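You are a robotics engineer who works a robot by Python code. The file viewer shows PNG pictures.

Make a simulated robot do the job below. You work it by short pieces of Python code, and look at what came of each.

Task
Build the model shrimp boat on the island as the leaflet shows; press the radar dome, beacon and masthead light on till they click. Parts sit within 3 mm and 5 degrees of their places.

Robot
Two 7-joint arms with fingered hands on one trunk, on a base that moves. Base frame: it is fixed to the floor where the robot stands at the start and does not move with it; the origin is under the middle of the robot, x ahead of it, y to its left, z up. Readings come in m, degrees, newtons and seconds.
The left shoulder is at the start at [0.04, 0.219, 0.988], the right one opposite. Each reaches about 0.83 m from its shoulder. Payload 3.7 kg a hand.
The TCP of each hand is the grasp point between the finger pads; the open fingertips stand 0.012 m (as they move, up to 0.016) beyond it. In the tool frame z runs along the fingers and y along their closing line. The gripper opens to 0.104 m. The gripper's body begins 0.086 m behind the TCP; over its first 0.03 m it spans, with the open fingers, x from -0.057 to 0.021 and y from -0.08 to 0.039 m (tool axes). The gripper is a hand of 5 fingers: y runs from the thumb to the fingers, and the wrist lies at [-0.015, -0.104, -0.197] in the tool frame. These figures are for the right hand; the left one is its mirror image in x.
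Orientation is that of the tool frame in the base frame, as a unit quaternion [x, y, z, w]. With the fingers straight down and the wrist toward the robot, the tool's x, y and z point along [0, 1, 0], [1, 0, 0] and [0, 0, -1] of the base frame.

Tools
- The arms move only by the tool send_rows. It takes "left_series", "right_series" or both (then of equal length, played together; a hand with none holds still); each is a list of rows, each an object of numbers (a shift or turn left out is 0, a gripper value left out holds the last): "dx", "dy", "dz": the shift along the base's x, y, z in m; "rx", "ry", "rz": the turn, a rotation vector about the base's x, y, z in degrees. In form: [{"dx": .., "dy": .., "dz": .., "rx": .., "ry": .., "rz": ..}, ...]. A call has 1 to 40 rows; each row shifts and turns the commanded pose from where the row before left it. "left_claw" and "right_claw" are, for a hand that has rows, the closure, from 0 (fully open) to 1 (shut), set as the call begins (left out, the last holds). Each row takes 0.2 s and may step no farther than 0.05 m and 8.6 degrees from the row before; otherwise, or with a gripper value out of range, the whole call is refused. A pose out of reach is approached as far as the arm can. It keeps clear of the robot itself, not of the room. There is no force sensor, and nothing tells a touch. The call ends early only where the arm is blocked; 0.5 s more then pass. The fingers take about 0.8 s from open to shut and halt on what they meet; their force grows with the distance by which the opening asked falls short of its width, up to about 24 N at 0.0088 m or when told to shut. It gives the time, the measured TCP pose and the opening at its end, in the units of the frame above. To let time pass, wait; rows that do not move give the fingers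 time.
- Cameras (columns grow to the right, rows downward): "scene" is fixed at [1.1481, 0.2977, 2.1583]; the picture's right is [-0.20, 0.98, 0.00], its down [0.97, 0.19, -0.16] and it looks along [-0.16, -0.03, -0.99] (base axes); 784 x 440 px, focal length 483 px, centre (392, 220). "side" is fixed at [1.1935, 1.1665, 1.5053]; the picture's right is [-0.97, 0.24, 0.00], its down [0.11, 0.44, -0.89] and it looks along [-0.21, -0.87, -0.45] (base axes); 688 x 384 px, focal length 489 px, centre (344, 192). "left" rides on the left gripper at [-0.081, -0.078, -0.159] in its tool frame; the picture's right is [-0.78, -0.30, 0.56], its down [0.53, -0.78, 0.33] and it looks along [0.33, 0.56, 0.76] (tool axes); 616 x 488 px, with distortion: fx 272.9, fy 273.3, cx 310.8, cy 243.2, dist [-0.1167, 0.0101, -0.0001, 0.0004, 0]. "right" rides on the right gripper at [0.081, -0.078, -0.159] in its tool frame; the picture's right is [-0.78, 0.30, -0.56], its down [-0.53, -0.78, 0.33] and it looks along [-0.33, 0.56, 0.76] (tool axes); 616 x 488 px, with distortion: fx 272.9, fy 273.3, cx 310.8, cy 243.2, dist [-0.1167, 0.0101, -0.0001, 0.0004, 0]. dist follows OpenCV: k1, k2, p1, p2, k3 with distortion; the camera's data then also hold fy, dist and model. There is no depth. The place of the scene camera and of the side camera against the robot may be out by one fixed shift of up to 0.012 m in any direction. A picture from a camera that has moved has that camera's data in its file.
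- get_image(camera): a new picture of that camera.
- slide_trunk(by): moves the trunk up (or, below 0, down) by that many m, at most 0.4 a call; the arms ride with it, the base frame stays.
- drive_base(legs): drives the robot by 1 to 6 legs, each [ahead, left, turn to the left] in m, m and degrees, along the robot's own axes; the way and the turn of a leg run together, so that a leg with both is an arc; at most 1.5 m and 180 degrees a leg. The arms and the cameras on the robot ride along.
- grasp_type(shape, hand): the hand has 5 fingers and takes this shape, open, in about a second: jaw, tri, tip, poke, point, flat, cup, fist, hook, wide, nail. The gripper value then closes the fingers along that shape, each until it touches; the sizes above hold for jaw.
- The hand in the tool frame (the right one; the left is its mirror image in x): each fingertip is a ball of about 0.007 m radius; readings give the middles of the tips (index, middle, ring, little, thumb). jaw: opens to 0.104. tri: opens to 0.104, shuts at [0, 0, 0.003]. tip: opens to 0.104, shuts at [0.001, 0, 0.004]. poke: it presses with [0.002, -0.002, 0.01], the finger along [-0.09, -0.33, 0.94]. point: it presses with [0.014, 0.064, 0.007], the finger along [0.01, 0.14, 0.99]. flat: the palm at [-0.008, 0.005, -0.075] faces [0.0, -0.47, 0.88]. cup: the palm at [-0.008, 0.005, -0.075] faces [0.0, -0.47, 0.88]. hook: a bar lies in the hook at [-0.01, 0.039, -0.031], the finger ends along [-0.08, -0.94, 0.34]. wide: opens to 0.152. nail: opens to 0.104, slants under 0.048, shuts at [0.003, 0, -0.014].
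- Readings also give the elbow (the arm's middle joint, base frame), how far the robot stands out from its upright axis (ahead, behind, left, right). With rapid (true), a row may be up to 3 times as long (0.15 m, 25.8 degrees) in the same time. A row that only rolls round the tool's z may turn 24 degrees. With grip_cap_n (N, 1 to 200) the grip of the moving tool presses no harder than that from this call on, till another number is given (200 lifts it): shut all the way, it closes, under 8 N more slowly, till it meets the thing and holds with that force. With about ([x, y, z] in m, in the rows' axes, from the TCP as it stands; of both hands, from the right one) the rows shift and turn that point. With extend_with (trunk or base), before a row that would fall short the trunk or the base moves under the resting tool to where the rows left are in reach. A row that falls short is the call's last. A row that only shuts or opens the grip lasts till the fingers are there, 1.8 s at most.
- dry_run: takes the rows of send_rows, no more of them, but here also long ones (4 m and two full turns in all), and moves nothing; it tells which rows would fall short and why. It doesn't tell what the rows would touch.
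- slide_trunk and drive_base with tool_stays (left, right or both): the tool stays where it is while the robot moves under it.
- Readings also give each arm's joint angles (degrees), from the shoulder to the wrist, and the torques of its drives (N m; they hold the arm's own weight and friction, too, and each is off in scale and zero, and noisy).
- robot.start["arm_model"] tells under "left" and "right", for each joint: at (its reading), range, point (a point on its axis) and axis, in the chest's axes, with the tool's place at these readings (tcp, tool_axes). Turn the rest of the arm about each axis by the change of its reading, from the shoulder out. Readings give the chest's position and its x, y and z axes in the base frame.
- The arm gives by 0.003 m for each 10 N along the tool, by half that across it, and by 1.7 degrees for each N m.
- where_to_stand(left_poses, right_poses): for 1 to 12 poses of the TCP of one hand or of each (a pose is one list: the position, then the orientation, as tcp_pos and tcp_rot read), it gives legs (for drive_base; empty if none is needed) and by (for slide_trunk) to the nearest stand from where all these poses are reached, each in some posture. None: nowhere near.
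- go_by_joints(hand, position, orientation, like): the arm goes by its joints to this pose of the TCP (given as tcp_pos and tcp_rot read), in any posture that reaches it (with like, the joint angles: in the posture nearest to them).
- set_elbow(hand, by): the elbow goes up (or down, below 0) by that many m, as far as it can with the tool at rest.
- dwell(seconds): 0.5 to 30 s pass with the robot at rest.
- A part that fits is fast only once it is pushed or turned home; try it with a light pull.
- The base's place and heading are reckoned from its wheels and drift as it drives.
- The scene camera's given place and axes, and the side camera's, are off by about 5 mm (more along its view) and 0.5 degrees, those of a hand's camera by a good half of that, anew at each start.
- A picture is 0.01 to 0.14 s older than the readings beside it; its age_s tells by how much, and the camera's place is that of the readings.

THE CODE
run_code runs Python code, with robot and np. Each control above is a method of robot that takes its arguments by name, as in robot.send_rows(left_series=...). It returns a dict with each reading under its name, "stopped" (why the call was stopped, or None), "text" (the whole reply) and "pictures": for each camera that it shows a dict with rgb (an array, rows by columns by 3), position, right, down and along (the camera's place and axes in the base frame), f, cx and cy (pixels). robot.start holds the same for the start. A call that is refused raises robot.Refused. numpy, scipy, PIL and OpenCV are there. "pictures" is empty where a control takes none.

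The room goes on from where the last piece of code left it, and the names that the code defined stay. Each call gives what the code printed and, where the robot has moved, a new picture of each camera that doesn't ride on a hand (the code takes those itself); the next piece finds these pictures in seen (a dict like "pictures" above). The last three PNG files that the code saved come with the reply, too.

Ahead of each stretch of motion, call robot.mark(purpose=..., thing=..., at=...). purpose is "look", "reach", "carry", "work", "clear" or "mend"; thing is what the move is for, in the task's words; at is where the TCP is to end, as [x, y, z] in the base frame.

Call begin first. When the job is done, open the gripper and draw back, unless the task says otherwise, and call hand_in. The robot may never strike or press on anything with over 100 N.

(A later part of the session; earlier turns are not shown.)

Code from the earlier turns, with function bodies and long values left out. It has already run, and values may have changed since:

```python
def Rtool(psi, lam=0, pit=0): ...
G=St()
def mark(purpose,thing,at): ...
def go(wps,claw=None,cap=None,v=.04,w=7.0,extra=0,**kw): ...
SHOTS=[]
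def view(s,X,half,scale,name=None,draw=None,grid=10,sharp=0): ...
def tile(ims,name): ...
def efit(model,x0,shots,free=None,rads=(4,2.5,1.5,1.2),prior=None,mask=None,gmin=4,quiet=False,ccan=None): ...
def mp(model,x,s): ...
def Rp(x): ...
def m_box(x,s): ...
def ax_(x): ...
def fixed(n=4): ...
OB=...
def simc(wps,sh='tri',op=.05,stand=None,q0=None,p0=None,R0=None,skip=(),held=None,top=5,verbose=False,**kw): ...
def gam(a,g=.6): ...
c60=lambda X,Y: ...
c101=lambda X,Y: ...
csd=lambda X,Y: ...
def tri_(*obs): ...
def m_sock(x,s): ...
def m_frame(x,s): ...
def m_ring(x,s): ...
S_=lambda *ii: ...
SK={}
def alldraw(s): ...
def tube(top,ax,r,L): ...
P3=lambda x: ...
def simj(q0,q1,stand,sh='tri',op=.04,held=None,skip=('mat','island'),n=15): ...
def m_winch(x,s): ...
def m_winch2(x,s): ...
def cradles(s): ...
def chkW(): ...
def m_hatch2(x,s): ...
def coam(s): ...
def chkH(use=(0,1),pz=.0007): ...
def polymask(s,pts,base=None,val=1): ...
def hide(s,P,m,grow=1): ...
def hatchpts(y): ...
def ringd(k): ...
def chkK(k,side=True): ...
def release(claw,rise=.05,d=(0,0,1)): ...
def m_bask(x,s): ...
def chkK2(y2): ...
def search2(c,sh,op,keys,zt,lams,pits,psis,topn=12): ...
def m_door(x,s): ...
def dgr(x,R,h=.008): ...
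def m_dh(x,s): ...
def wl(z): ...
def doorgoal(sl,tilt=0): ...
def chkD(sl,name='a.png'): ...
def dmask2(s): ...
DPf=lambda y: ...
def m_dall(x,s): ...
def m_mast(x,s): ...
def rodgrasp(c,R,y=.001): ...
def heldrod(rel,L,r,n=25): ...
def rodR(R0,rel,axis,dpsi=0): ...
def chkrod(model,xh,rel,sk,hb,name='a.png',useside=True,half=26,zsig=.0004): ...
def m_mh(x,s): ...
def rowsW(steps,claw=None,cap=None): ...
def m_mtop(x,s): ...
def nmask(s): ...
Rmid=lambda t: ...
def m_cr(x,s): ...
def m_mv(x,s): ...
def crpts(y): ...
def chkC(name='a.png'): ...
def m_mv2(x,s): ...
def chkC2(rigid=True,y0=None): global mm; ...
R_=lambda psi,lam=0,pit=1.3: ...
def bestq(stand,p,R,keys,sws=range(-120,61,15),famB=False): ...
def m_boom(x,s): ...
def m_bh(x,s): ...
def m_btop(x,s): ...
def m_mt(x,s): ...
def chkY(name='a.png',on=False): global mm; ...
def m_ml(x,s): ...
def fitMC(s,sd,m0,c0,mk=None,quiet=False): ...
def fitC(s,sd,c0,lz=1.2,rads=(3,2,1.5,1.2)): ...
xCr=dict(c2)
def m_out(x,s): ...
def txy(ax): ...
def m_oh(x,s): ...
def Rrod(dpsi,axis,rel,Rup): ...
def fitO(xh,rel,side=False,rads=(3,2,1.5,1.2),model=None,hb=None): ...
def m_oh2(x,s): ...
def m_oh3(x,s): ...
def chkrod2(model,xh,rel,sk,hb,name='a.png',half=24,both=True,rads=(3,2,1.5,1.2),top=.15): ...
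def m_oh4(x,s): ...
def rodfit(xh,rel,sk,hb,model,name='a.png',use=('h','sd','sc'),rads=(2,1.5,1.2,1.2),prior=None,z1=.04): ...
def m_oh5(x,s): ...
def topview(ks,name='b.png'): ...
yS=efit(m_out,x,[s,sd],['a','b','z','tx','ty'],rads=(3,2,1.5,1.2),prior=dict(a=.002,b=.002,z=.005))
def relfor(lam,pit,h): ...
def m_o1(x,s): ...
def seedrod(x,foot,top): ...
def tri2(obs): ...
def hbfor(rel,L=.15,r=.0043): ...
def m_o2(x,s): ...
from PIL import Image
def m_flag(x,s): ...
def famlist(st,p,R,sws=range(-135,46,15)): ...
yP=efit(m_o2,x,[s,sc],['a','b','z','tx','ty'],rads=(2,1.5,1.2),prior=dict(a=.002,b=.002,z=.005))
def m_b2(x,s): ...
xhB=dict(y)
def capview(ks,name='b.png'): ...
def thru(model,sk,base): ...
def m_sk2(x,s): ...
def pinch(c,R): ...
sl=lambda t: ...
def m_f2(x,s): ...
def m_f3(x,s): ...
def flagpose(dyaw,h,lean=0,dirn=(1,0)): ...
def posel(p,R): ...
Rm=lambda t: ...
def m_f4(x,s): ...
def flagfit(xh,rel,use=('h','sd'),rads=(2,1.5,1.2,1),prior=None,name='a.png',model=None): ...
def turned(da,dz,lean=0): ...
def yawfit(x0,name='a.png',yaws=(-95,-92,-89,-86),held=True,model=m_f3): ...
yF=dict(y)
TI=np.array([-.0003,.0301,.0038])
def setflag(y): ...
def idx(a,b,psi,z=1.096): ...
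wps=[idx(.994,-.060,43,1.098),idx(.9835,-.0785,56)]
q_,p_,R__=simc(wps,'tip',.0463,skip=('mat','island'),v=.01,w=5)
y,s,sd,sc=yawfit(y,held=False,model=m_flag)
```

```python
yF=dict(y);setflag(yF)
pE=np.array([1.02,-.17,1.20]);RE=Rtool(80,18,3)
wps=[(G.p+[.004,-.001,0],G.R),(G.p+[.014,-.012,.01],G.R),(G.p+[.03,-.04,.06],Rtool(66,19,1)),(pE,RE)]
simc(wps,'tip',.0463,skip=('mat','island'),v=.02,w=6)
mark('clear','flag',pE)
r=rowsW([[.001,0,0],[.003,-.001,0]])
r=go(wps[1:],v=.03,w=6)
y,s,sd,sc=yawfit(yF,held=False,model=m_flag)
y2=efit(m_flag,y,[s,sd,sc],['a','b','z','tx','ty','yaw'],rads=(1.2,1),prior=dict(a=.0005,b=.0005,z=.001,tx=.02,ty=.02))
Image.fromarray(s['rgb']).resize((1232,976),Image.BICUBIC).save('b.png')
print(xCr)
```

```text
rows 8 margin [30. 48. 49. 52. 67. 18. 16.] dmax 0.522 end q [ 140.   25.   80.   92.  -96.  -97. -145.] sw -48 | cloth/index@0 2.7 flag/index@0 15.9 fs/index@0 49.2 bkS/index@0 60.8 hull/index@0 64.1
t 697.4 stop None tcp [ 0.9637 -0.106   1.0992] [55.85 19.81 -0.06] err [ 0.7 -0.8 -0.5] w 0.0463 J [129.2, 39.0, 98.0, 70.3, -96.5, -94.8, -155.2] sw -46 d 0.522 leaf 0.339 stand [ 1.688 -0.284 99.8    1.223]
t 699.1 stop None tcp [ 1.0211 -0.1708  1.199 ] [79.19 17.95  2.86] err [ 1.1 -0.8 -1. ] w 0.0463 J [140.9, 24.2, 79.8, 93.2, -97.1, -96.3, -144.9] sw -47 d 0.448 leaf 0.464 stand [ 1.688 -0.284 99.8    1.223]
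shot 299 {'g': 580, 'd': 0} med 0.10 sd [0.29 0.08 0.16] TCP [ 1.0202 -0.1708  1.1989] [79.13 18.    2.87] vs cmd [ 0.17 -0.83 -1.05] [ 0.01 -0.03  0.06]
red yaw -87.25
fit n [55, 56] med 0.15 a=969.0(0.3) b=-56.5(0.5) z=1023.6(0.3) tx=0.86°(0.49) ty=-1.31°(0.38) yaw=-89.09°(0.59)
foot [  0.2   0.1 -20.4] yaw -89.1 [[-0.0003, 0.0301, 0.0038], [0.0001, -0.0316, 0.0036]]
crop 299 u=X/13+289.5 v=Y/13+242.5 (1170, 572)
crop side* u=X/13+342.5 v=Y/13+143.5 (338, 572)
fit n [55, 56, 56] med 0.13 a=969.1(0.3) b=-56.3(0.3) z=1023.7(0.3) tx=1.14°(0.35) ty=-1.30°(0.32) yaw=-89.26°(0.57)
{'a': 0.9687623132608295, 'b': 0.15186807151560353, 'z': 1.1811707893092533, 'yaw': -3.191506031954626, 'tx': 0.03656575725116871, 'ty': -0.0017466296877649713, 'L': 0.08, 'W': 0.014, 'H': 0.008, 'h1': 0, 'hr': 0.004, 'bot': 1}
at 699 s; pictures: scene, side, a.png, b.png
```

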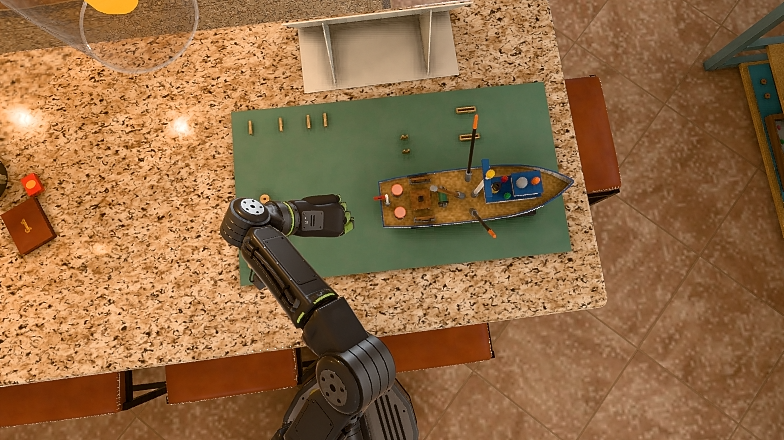

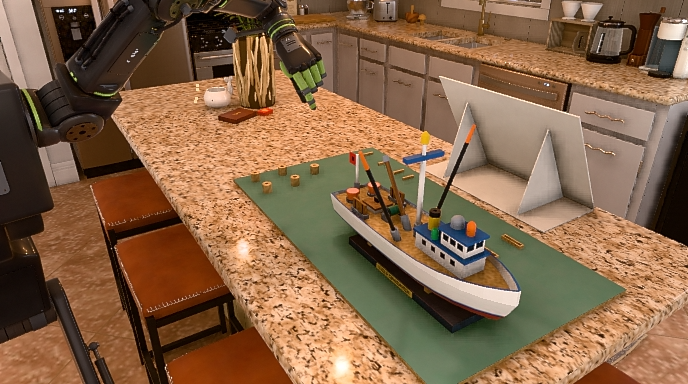

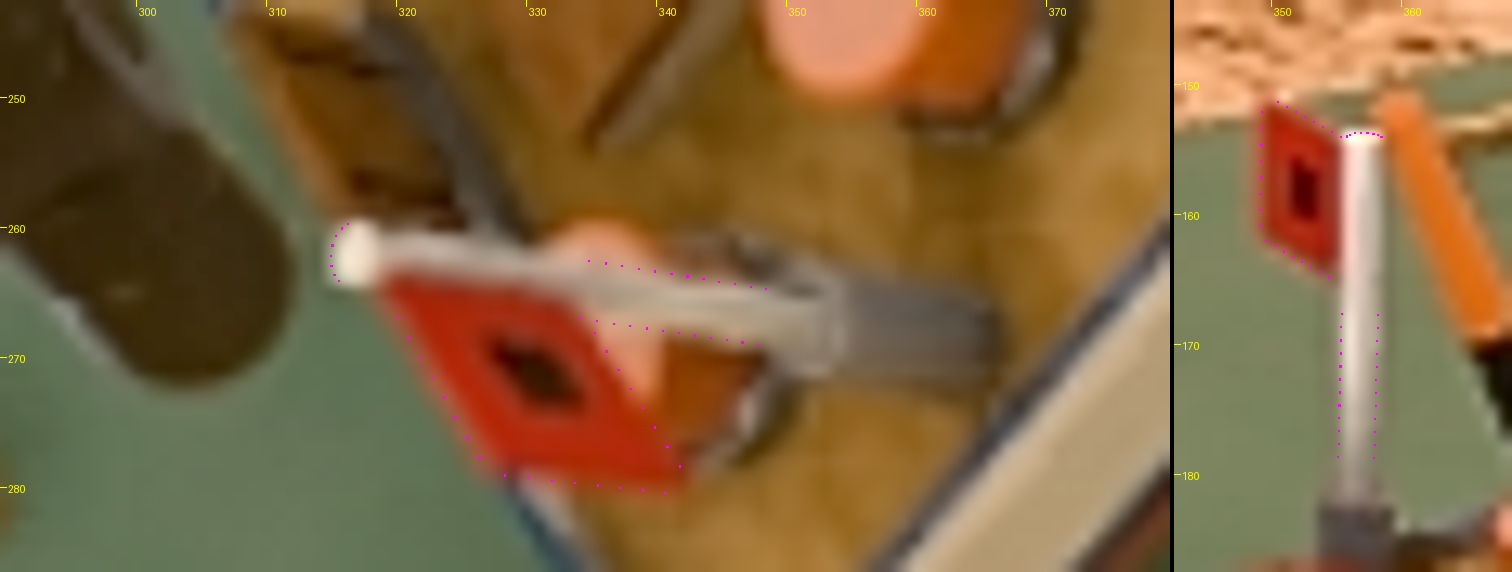

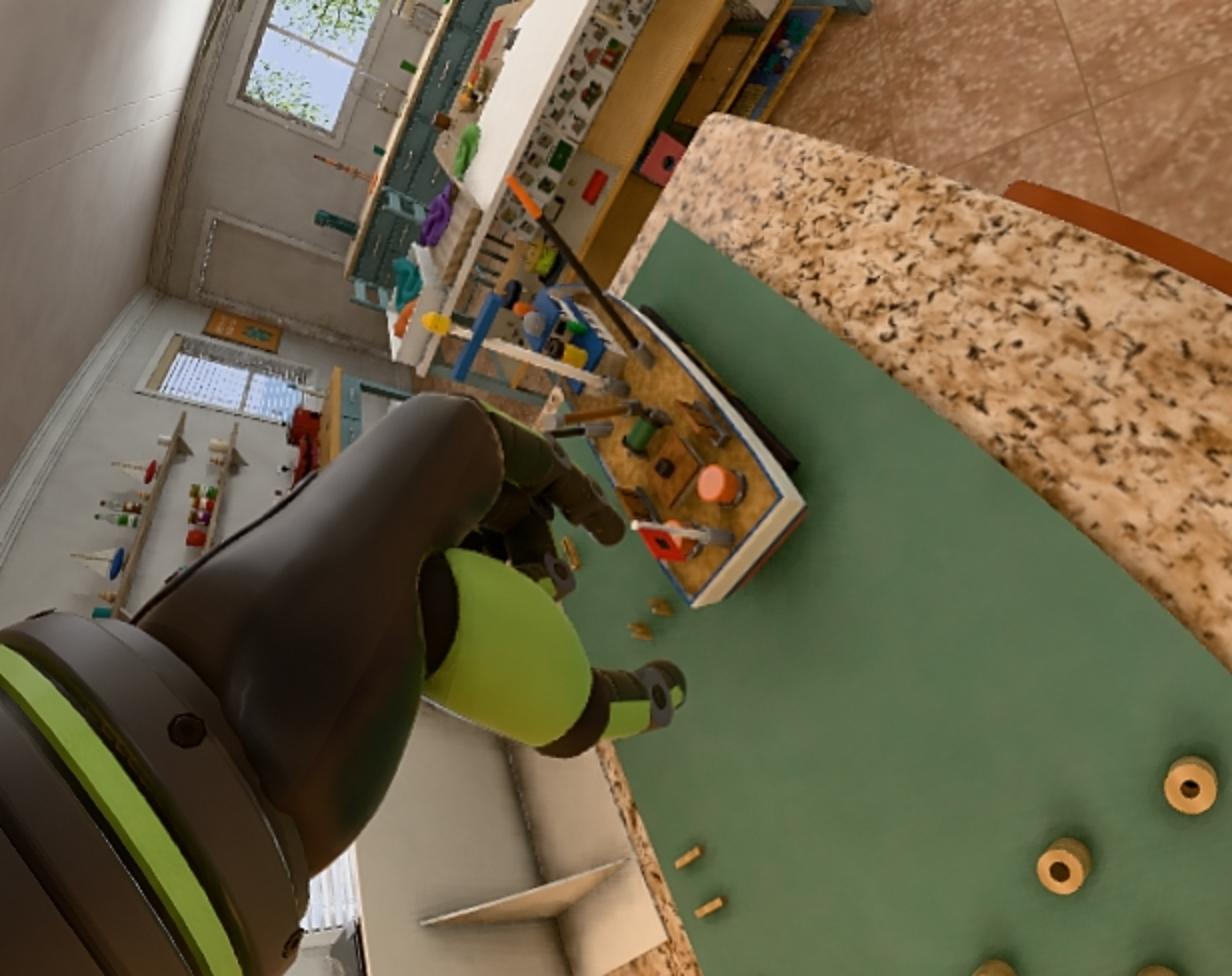

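```python
sc,sd=fixed(12)
c=efit(lambda x,s:m_box(x,s)[:-1],xCr,[s,sd,sc],['a','b','z','yaw','tx','ty'],rads=(2,1.5,1.2),prior=dict(a=.002,b=.002,z=.002,yaw=.1,tx=.03,ty=.03))
print('crosstree yaw',round((np.degrees(c['yaw'])+90)%180-90,2))
c2=efit(lambda x,s:m_box(x,s)[:-1],xCr,[sc],['a','b','yaw'],rads=(2,1.5,1.2),prior=dict(a=.002,b=.002,yaw=.1));print('scene only',round((np.degrees(c2['yaw'])+90)%180-90,2))
tile([gam(view(s,P3(c),(32,32),9,draw=[mp(m_box,c,s)]),.8),gam(view(sd,P3(c),(26,26),11,draw=[mp(m_box,c,sd)]),1),gam(view(sc,P3(c),(16,26),11,draw=[mp(m_box,c,sc)]),1)],'a.png')
mB=thru(m_boom,'boom',dict(xhB,t0=.03))
f=efit(mB,dict(tx=np.radians(33.5),ty=0.,dep=.02,da=0.),[SHOTS[295],SHOTS[294],sd,sc],rads=(2,1.5,1.2),prior=dict(da=.0003))
for k,y_ in (('osS',yS),('osP',yP)):
    yy=efit(m_out,dict(y_,t0=.05),[sd,sc],['a','b','z','tx','ty'],rads=(1.5,1.2),prior=dict(a=.0005,b=.0005,z=.003));print(k,np.round(Rp(SK[k]).T@(P3(yy)-P3(SK[k]))*1e3,1),np.round(np.degrees(Rp(SK[k]).T@ax_(yy))[:2],1))
tile([view(sd,np.array([.969,.14,1.09]),(105,105),4,grid=0),view(sc,np.array([.969,.14,1.05]),(112,70),3.6,grid=0)],'b.png')
```

```text
fit n [91, 89, 95] med 0.17 a=968.9(0.1) b=151.6(0.2) z=1181.0(0.1) yaw=-182.89°(0.38) tx=1.19°(0.84) ty=-0.14°(0.17)
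crosstree yaw -2.89
fit n [95] med 0.16 a=969.2(0.2) b=151.7(0.2) yaw=-183.22°(0.41)
scene only -3.22
crop 299 u=X/9+202.5 v=Y/9+134.5 (576, 576)
crop side* u=X/11+396.5 v=Y/11+127.5 (572, 572)
crop scene* u=X/11+469.5 v=Y/11+150.5 (352, 572)
fit n [13, 8, 72, 72] med 0.13 tx=33.65°(0.15) ty=-0.54°(0.22) dep=19.4(0.3) da=1.5(0.3)
fit n [91, 91] med 0.14 a=1011.2(0.4) b=142.6(0.8) z=1023.6(0.4) tx=-0.05°(0.27) ty=24.34°(0.16)
osS [ -0.3  -0.2 -20.4] [2.3 0. ]
fit n [91, 91] med 0.10 a=926.6(0.4) b=142.7(0.3) z=1024.2(0.3) tx=-0.05°(0.12) ty=-24.19°(0.16)
osP [  0.2  -0.2 -19.7] [-2.2  0. ]
crop side* u=X/4+309.5 v=Y/4+92.5 (840, 840)
crop scene* u=X/3.6+357.5 v=Y/3.6+120.5 (806, 504)
at 699 s; pictures: a.png, b.png
```

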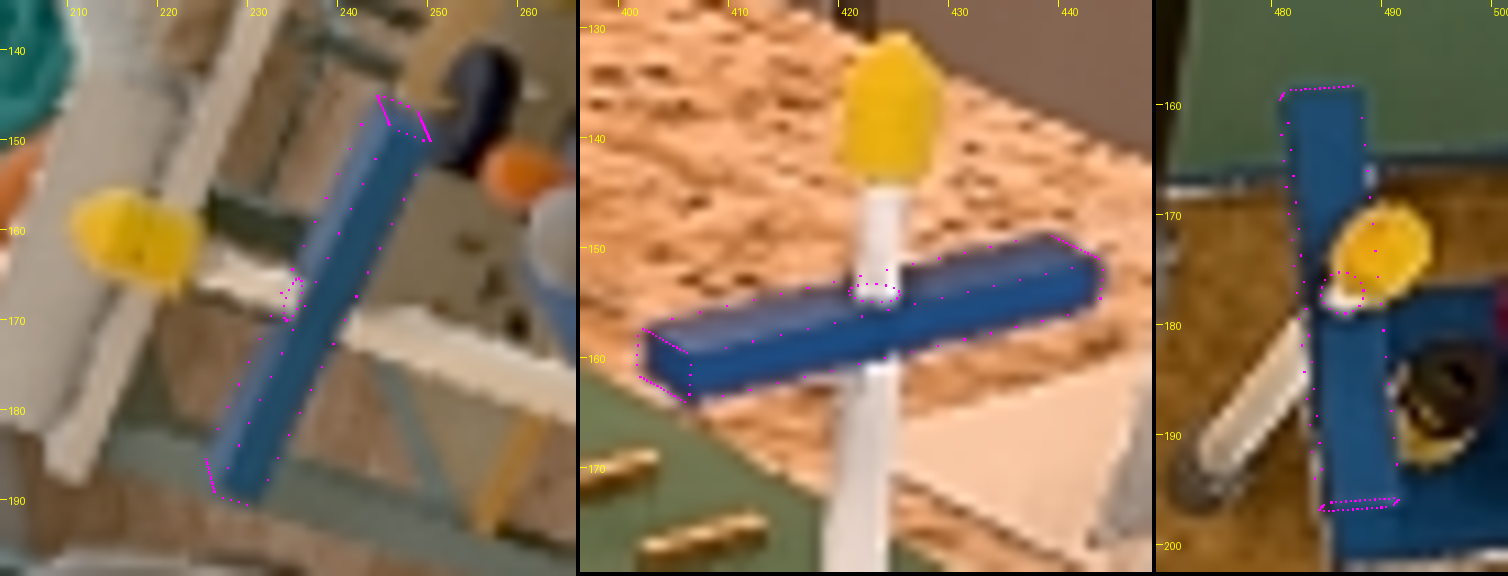

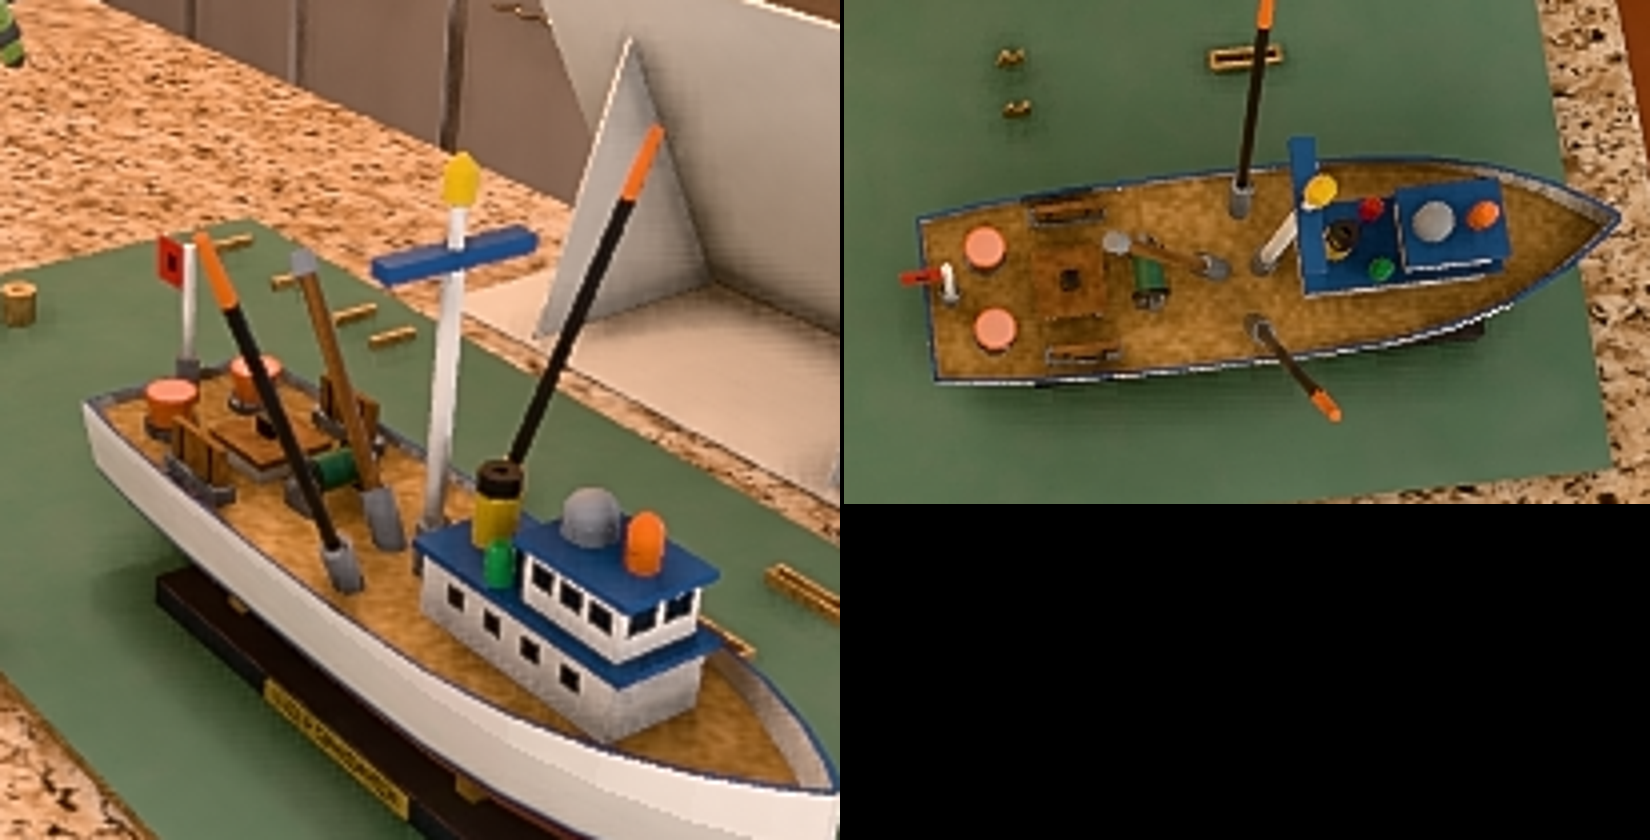

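View /workdir/runs/start0/leafL.png

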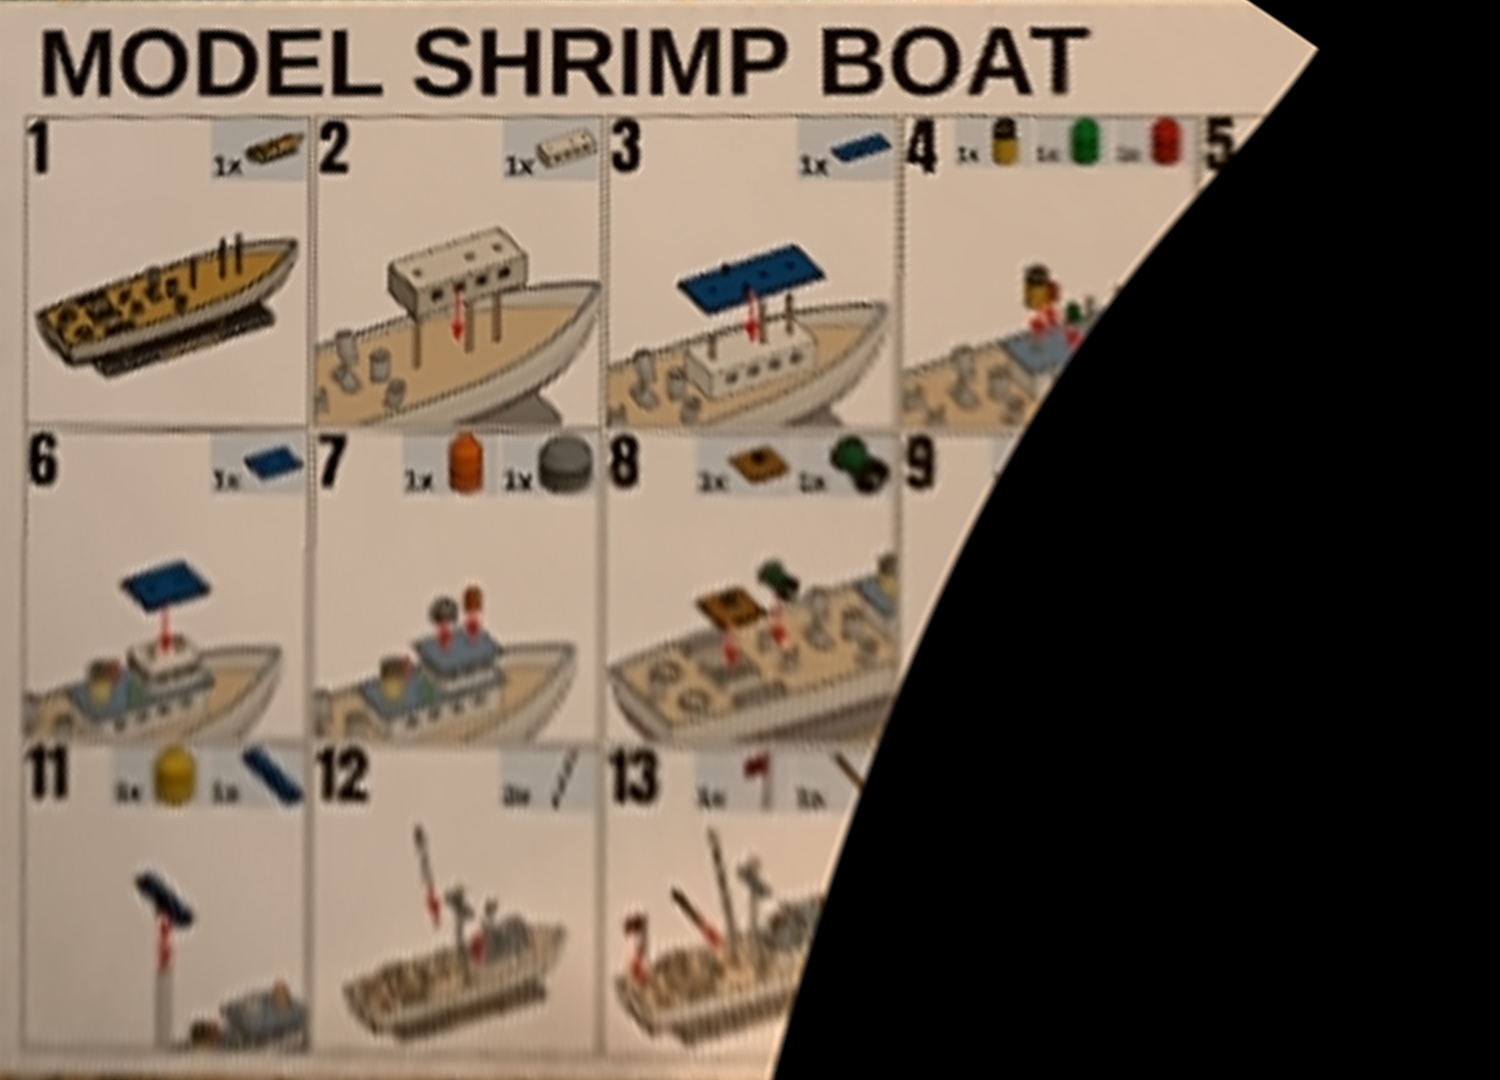

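```python
pE=np.array([1.12,-.25,1.25]);RE=Rtool(125,10,8)
wps=[(pE,RE)]
simc(wps,'tip',.1,skip=('mat','island'))
mark('clear','model shrimp boat',pE)
r=go(wps,claw=0,cap=200)
sc2,sd2=fixed(8)
c=efit(lambda x,s:m_box(x,s)[:-1],xCr,[sd2,sc2],['a','b','z','yaw'],rads=(2,1.5,1.2),prior=dict(a=.002,b=.002,z=.002,yaw=.1))
y2=efit(m_flag,yF,[sd2,sc2],['a','b','z','yaw'],rads=(1.5,1.2,1),prior=dict(a=.001,b=.001,z=.001))
tile([view(sd2,np.array([.969,.14,1.09]),(105,105),4,grid=0),view(sc2,np.array([.969,.14,1.05]),(112,80),3.6,grid=0)],'b.png');print(r['left_gripper_width'],r['right_gripper_width'])
```

```text
rows 8 margin [28. 32. 68. 23. 66. 19. 29.] dmax 0.442 end q [ 140.    9.   58.  121.  -98.  -92. -121.] sw -50 | cloth/index@0 111.2 flag/index@0 118.8 fs/index@0 168.8 boomcap/index@0 168.9 boom/index@0 170.1
t 701.1 stop None tcp [ 1.1203 -0.2473  1.2507] [123.52  10.36   8.  ] err [0.3 2.7 0.7] w 0.099 J [139.7, 8.1, 57.7, 121.1, -97.7, -93.1, -121.3] sw -51 d 0.335 leaf 0.638 stand [ 1.688 -0.284 99.798  1.222]
fit n [91, 95] med 0.13 a=969.1(0.2) b=151.9(0.2) z=1181.3(0.2) yaw=-182.99°(0.38)
fit n [56, 56] med 0.12 a=968.4(0.3) b=-57.4(0.2) z=1023.4(0.4) yaw=-89.20°(0.86)
crop side* u=X/4+309.5 v=Y/4+92.5 (840, 840)
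crop scene* u=X/3.6+357.5 v=Y/3.6+110.5 (806, 576)
0.099 0.1039
at 701 s; pictures: scene, side, b.png
```

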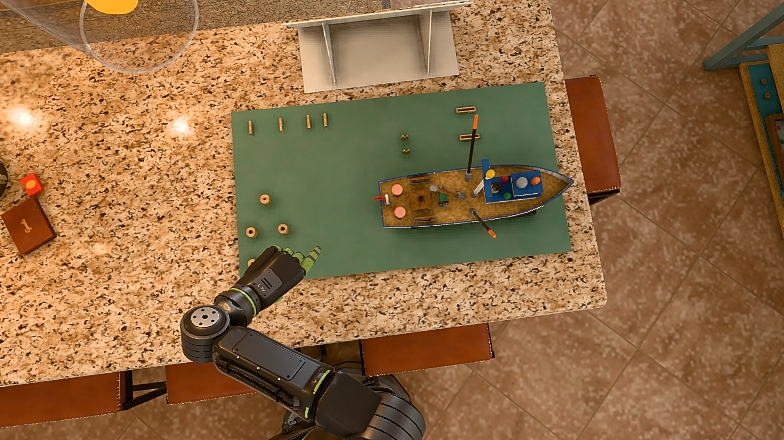

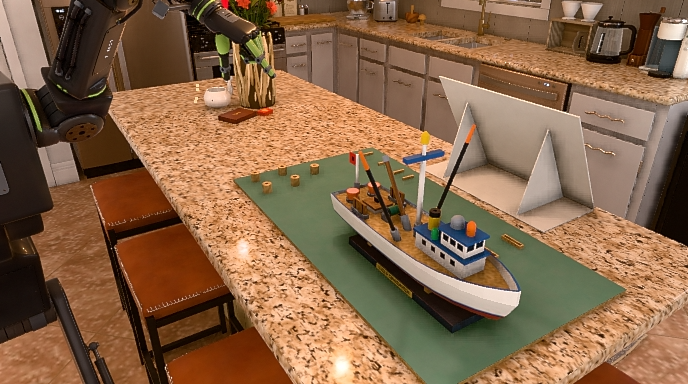

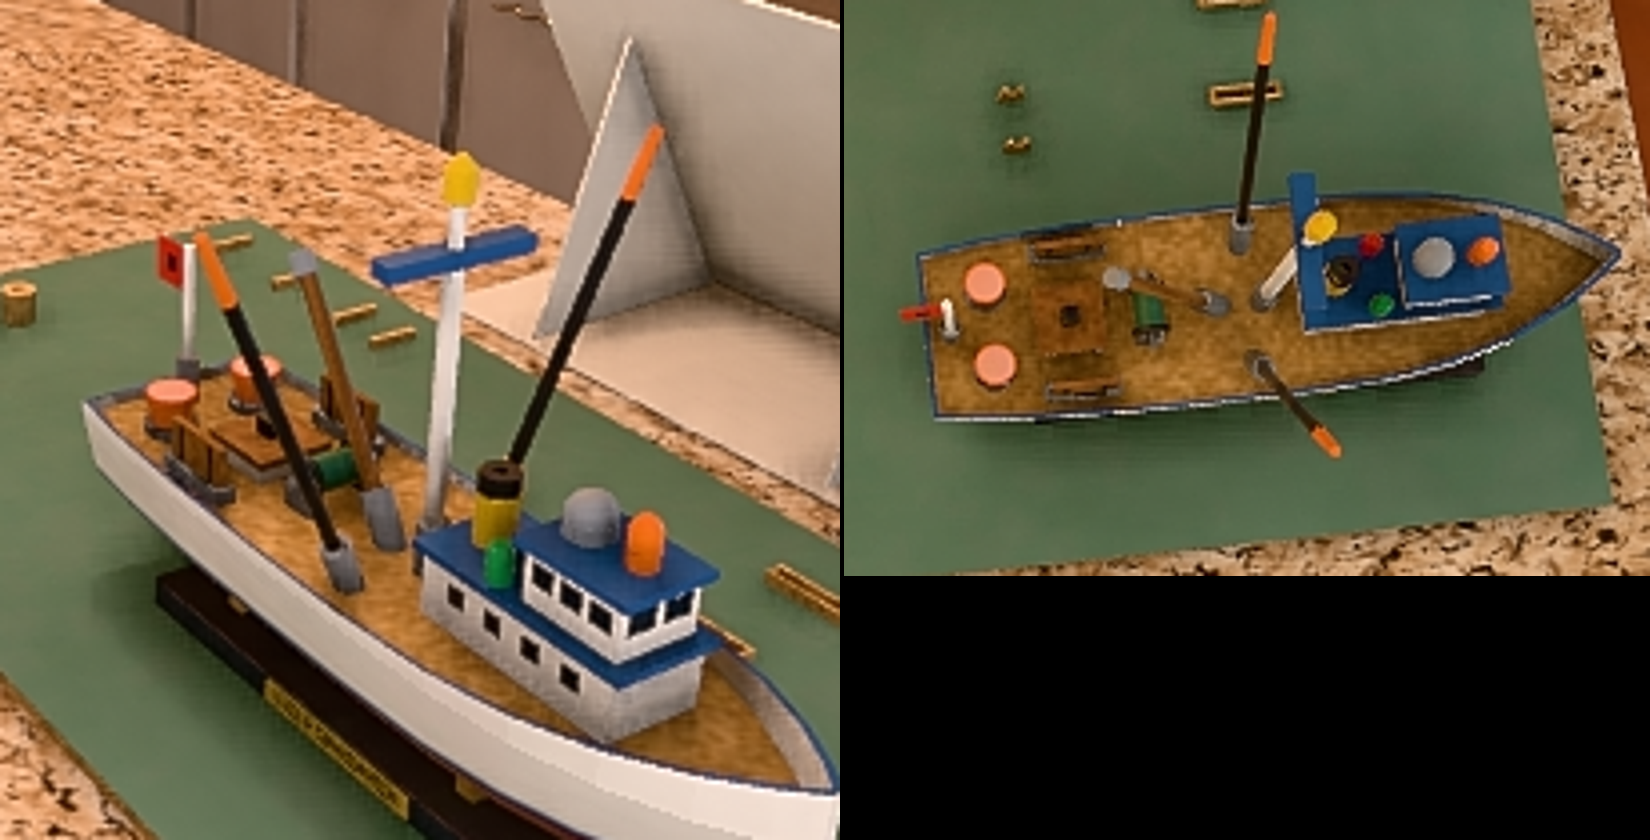

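Request:
hand_in()

```text
Handed in.
```

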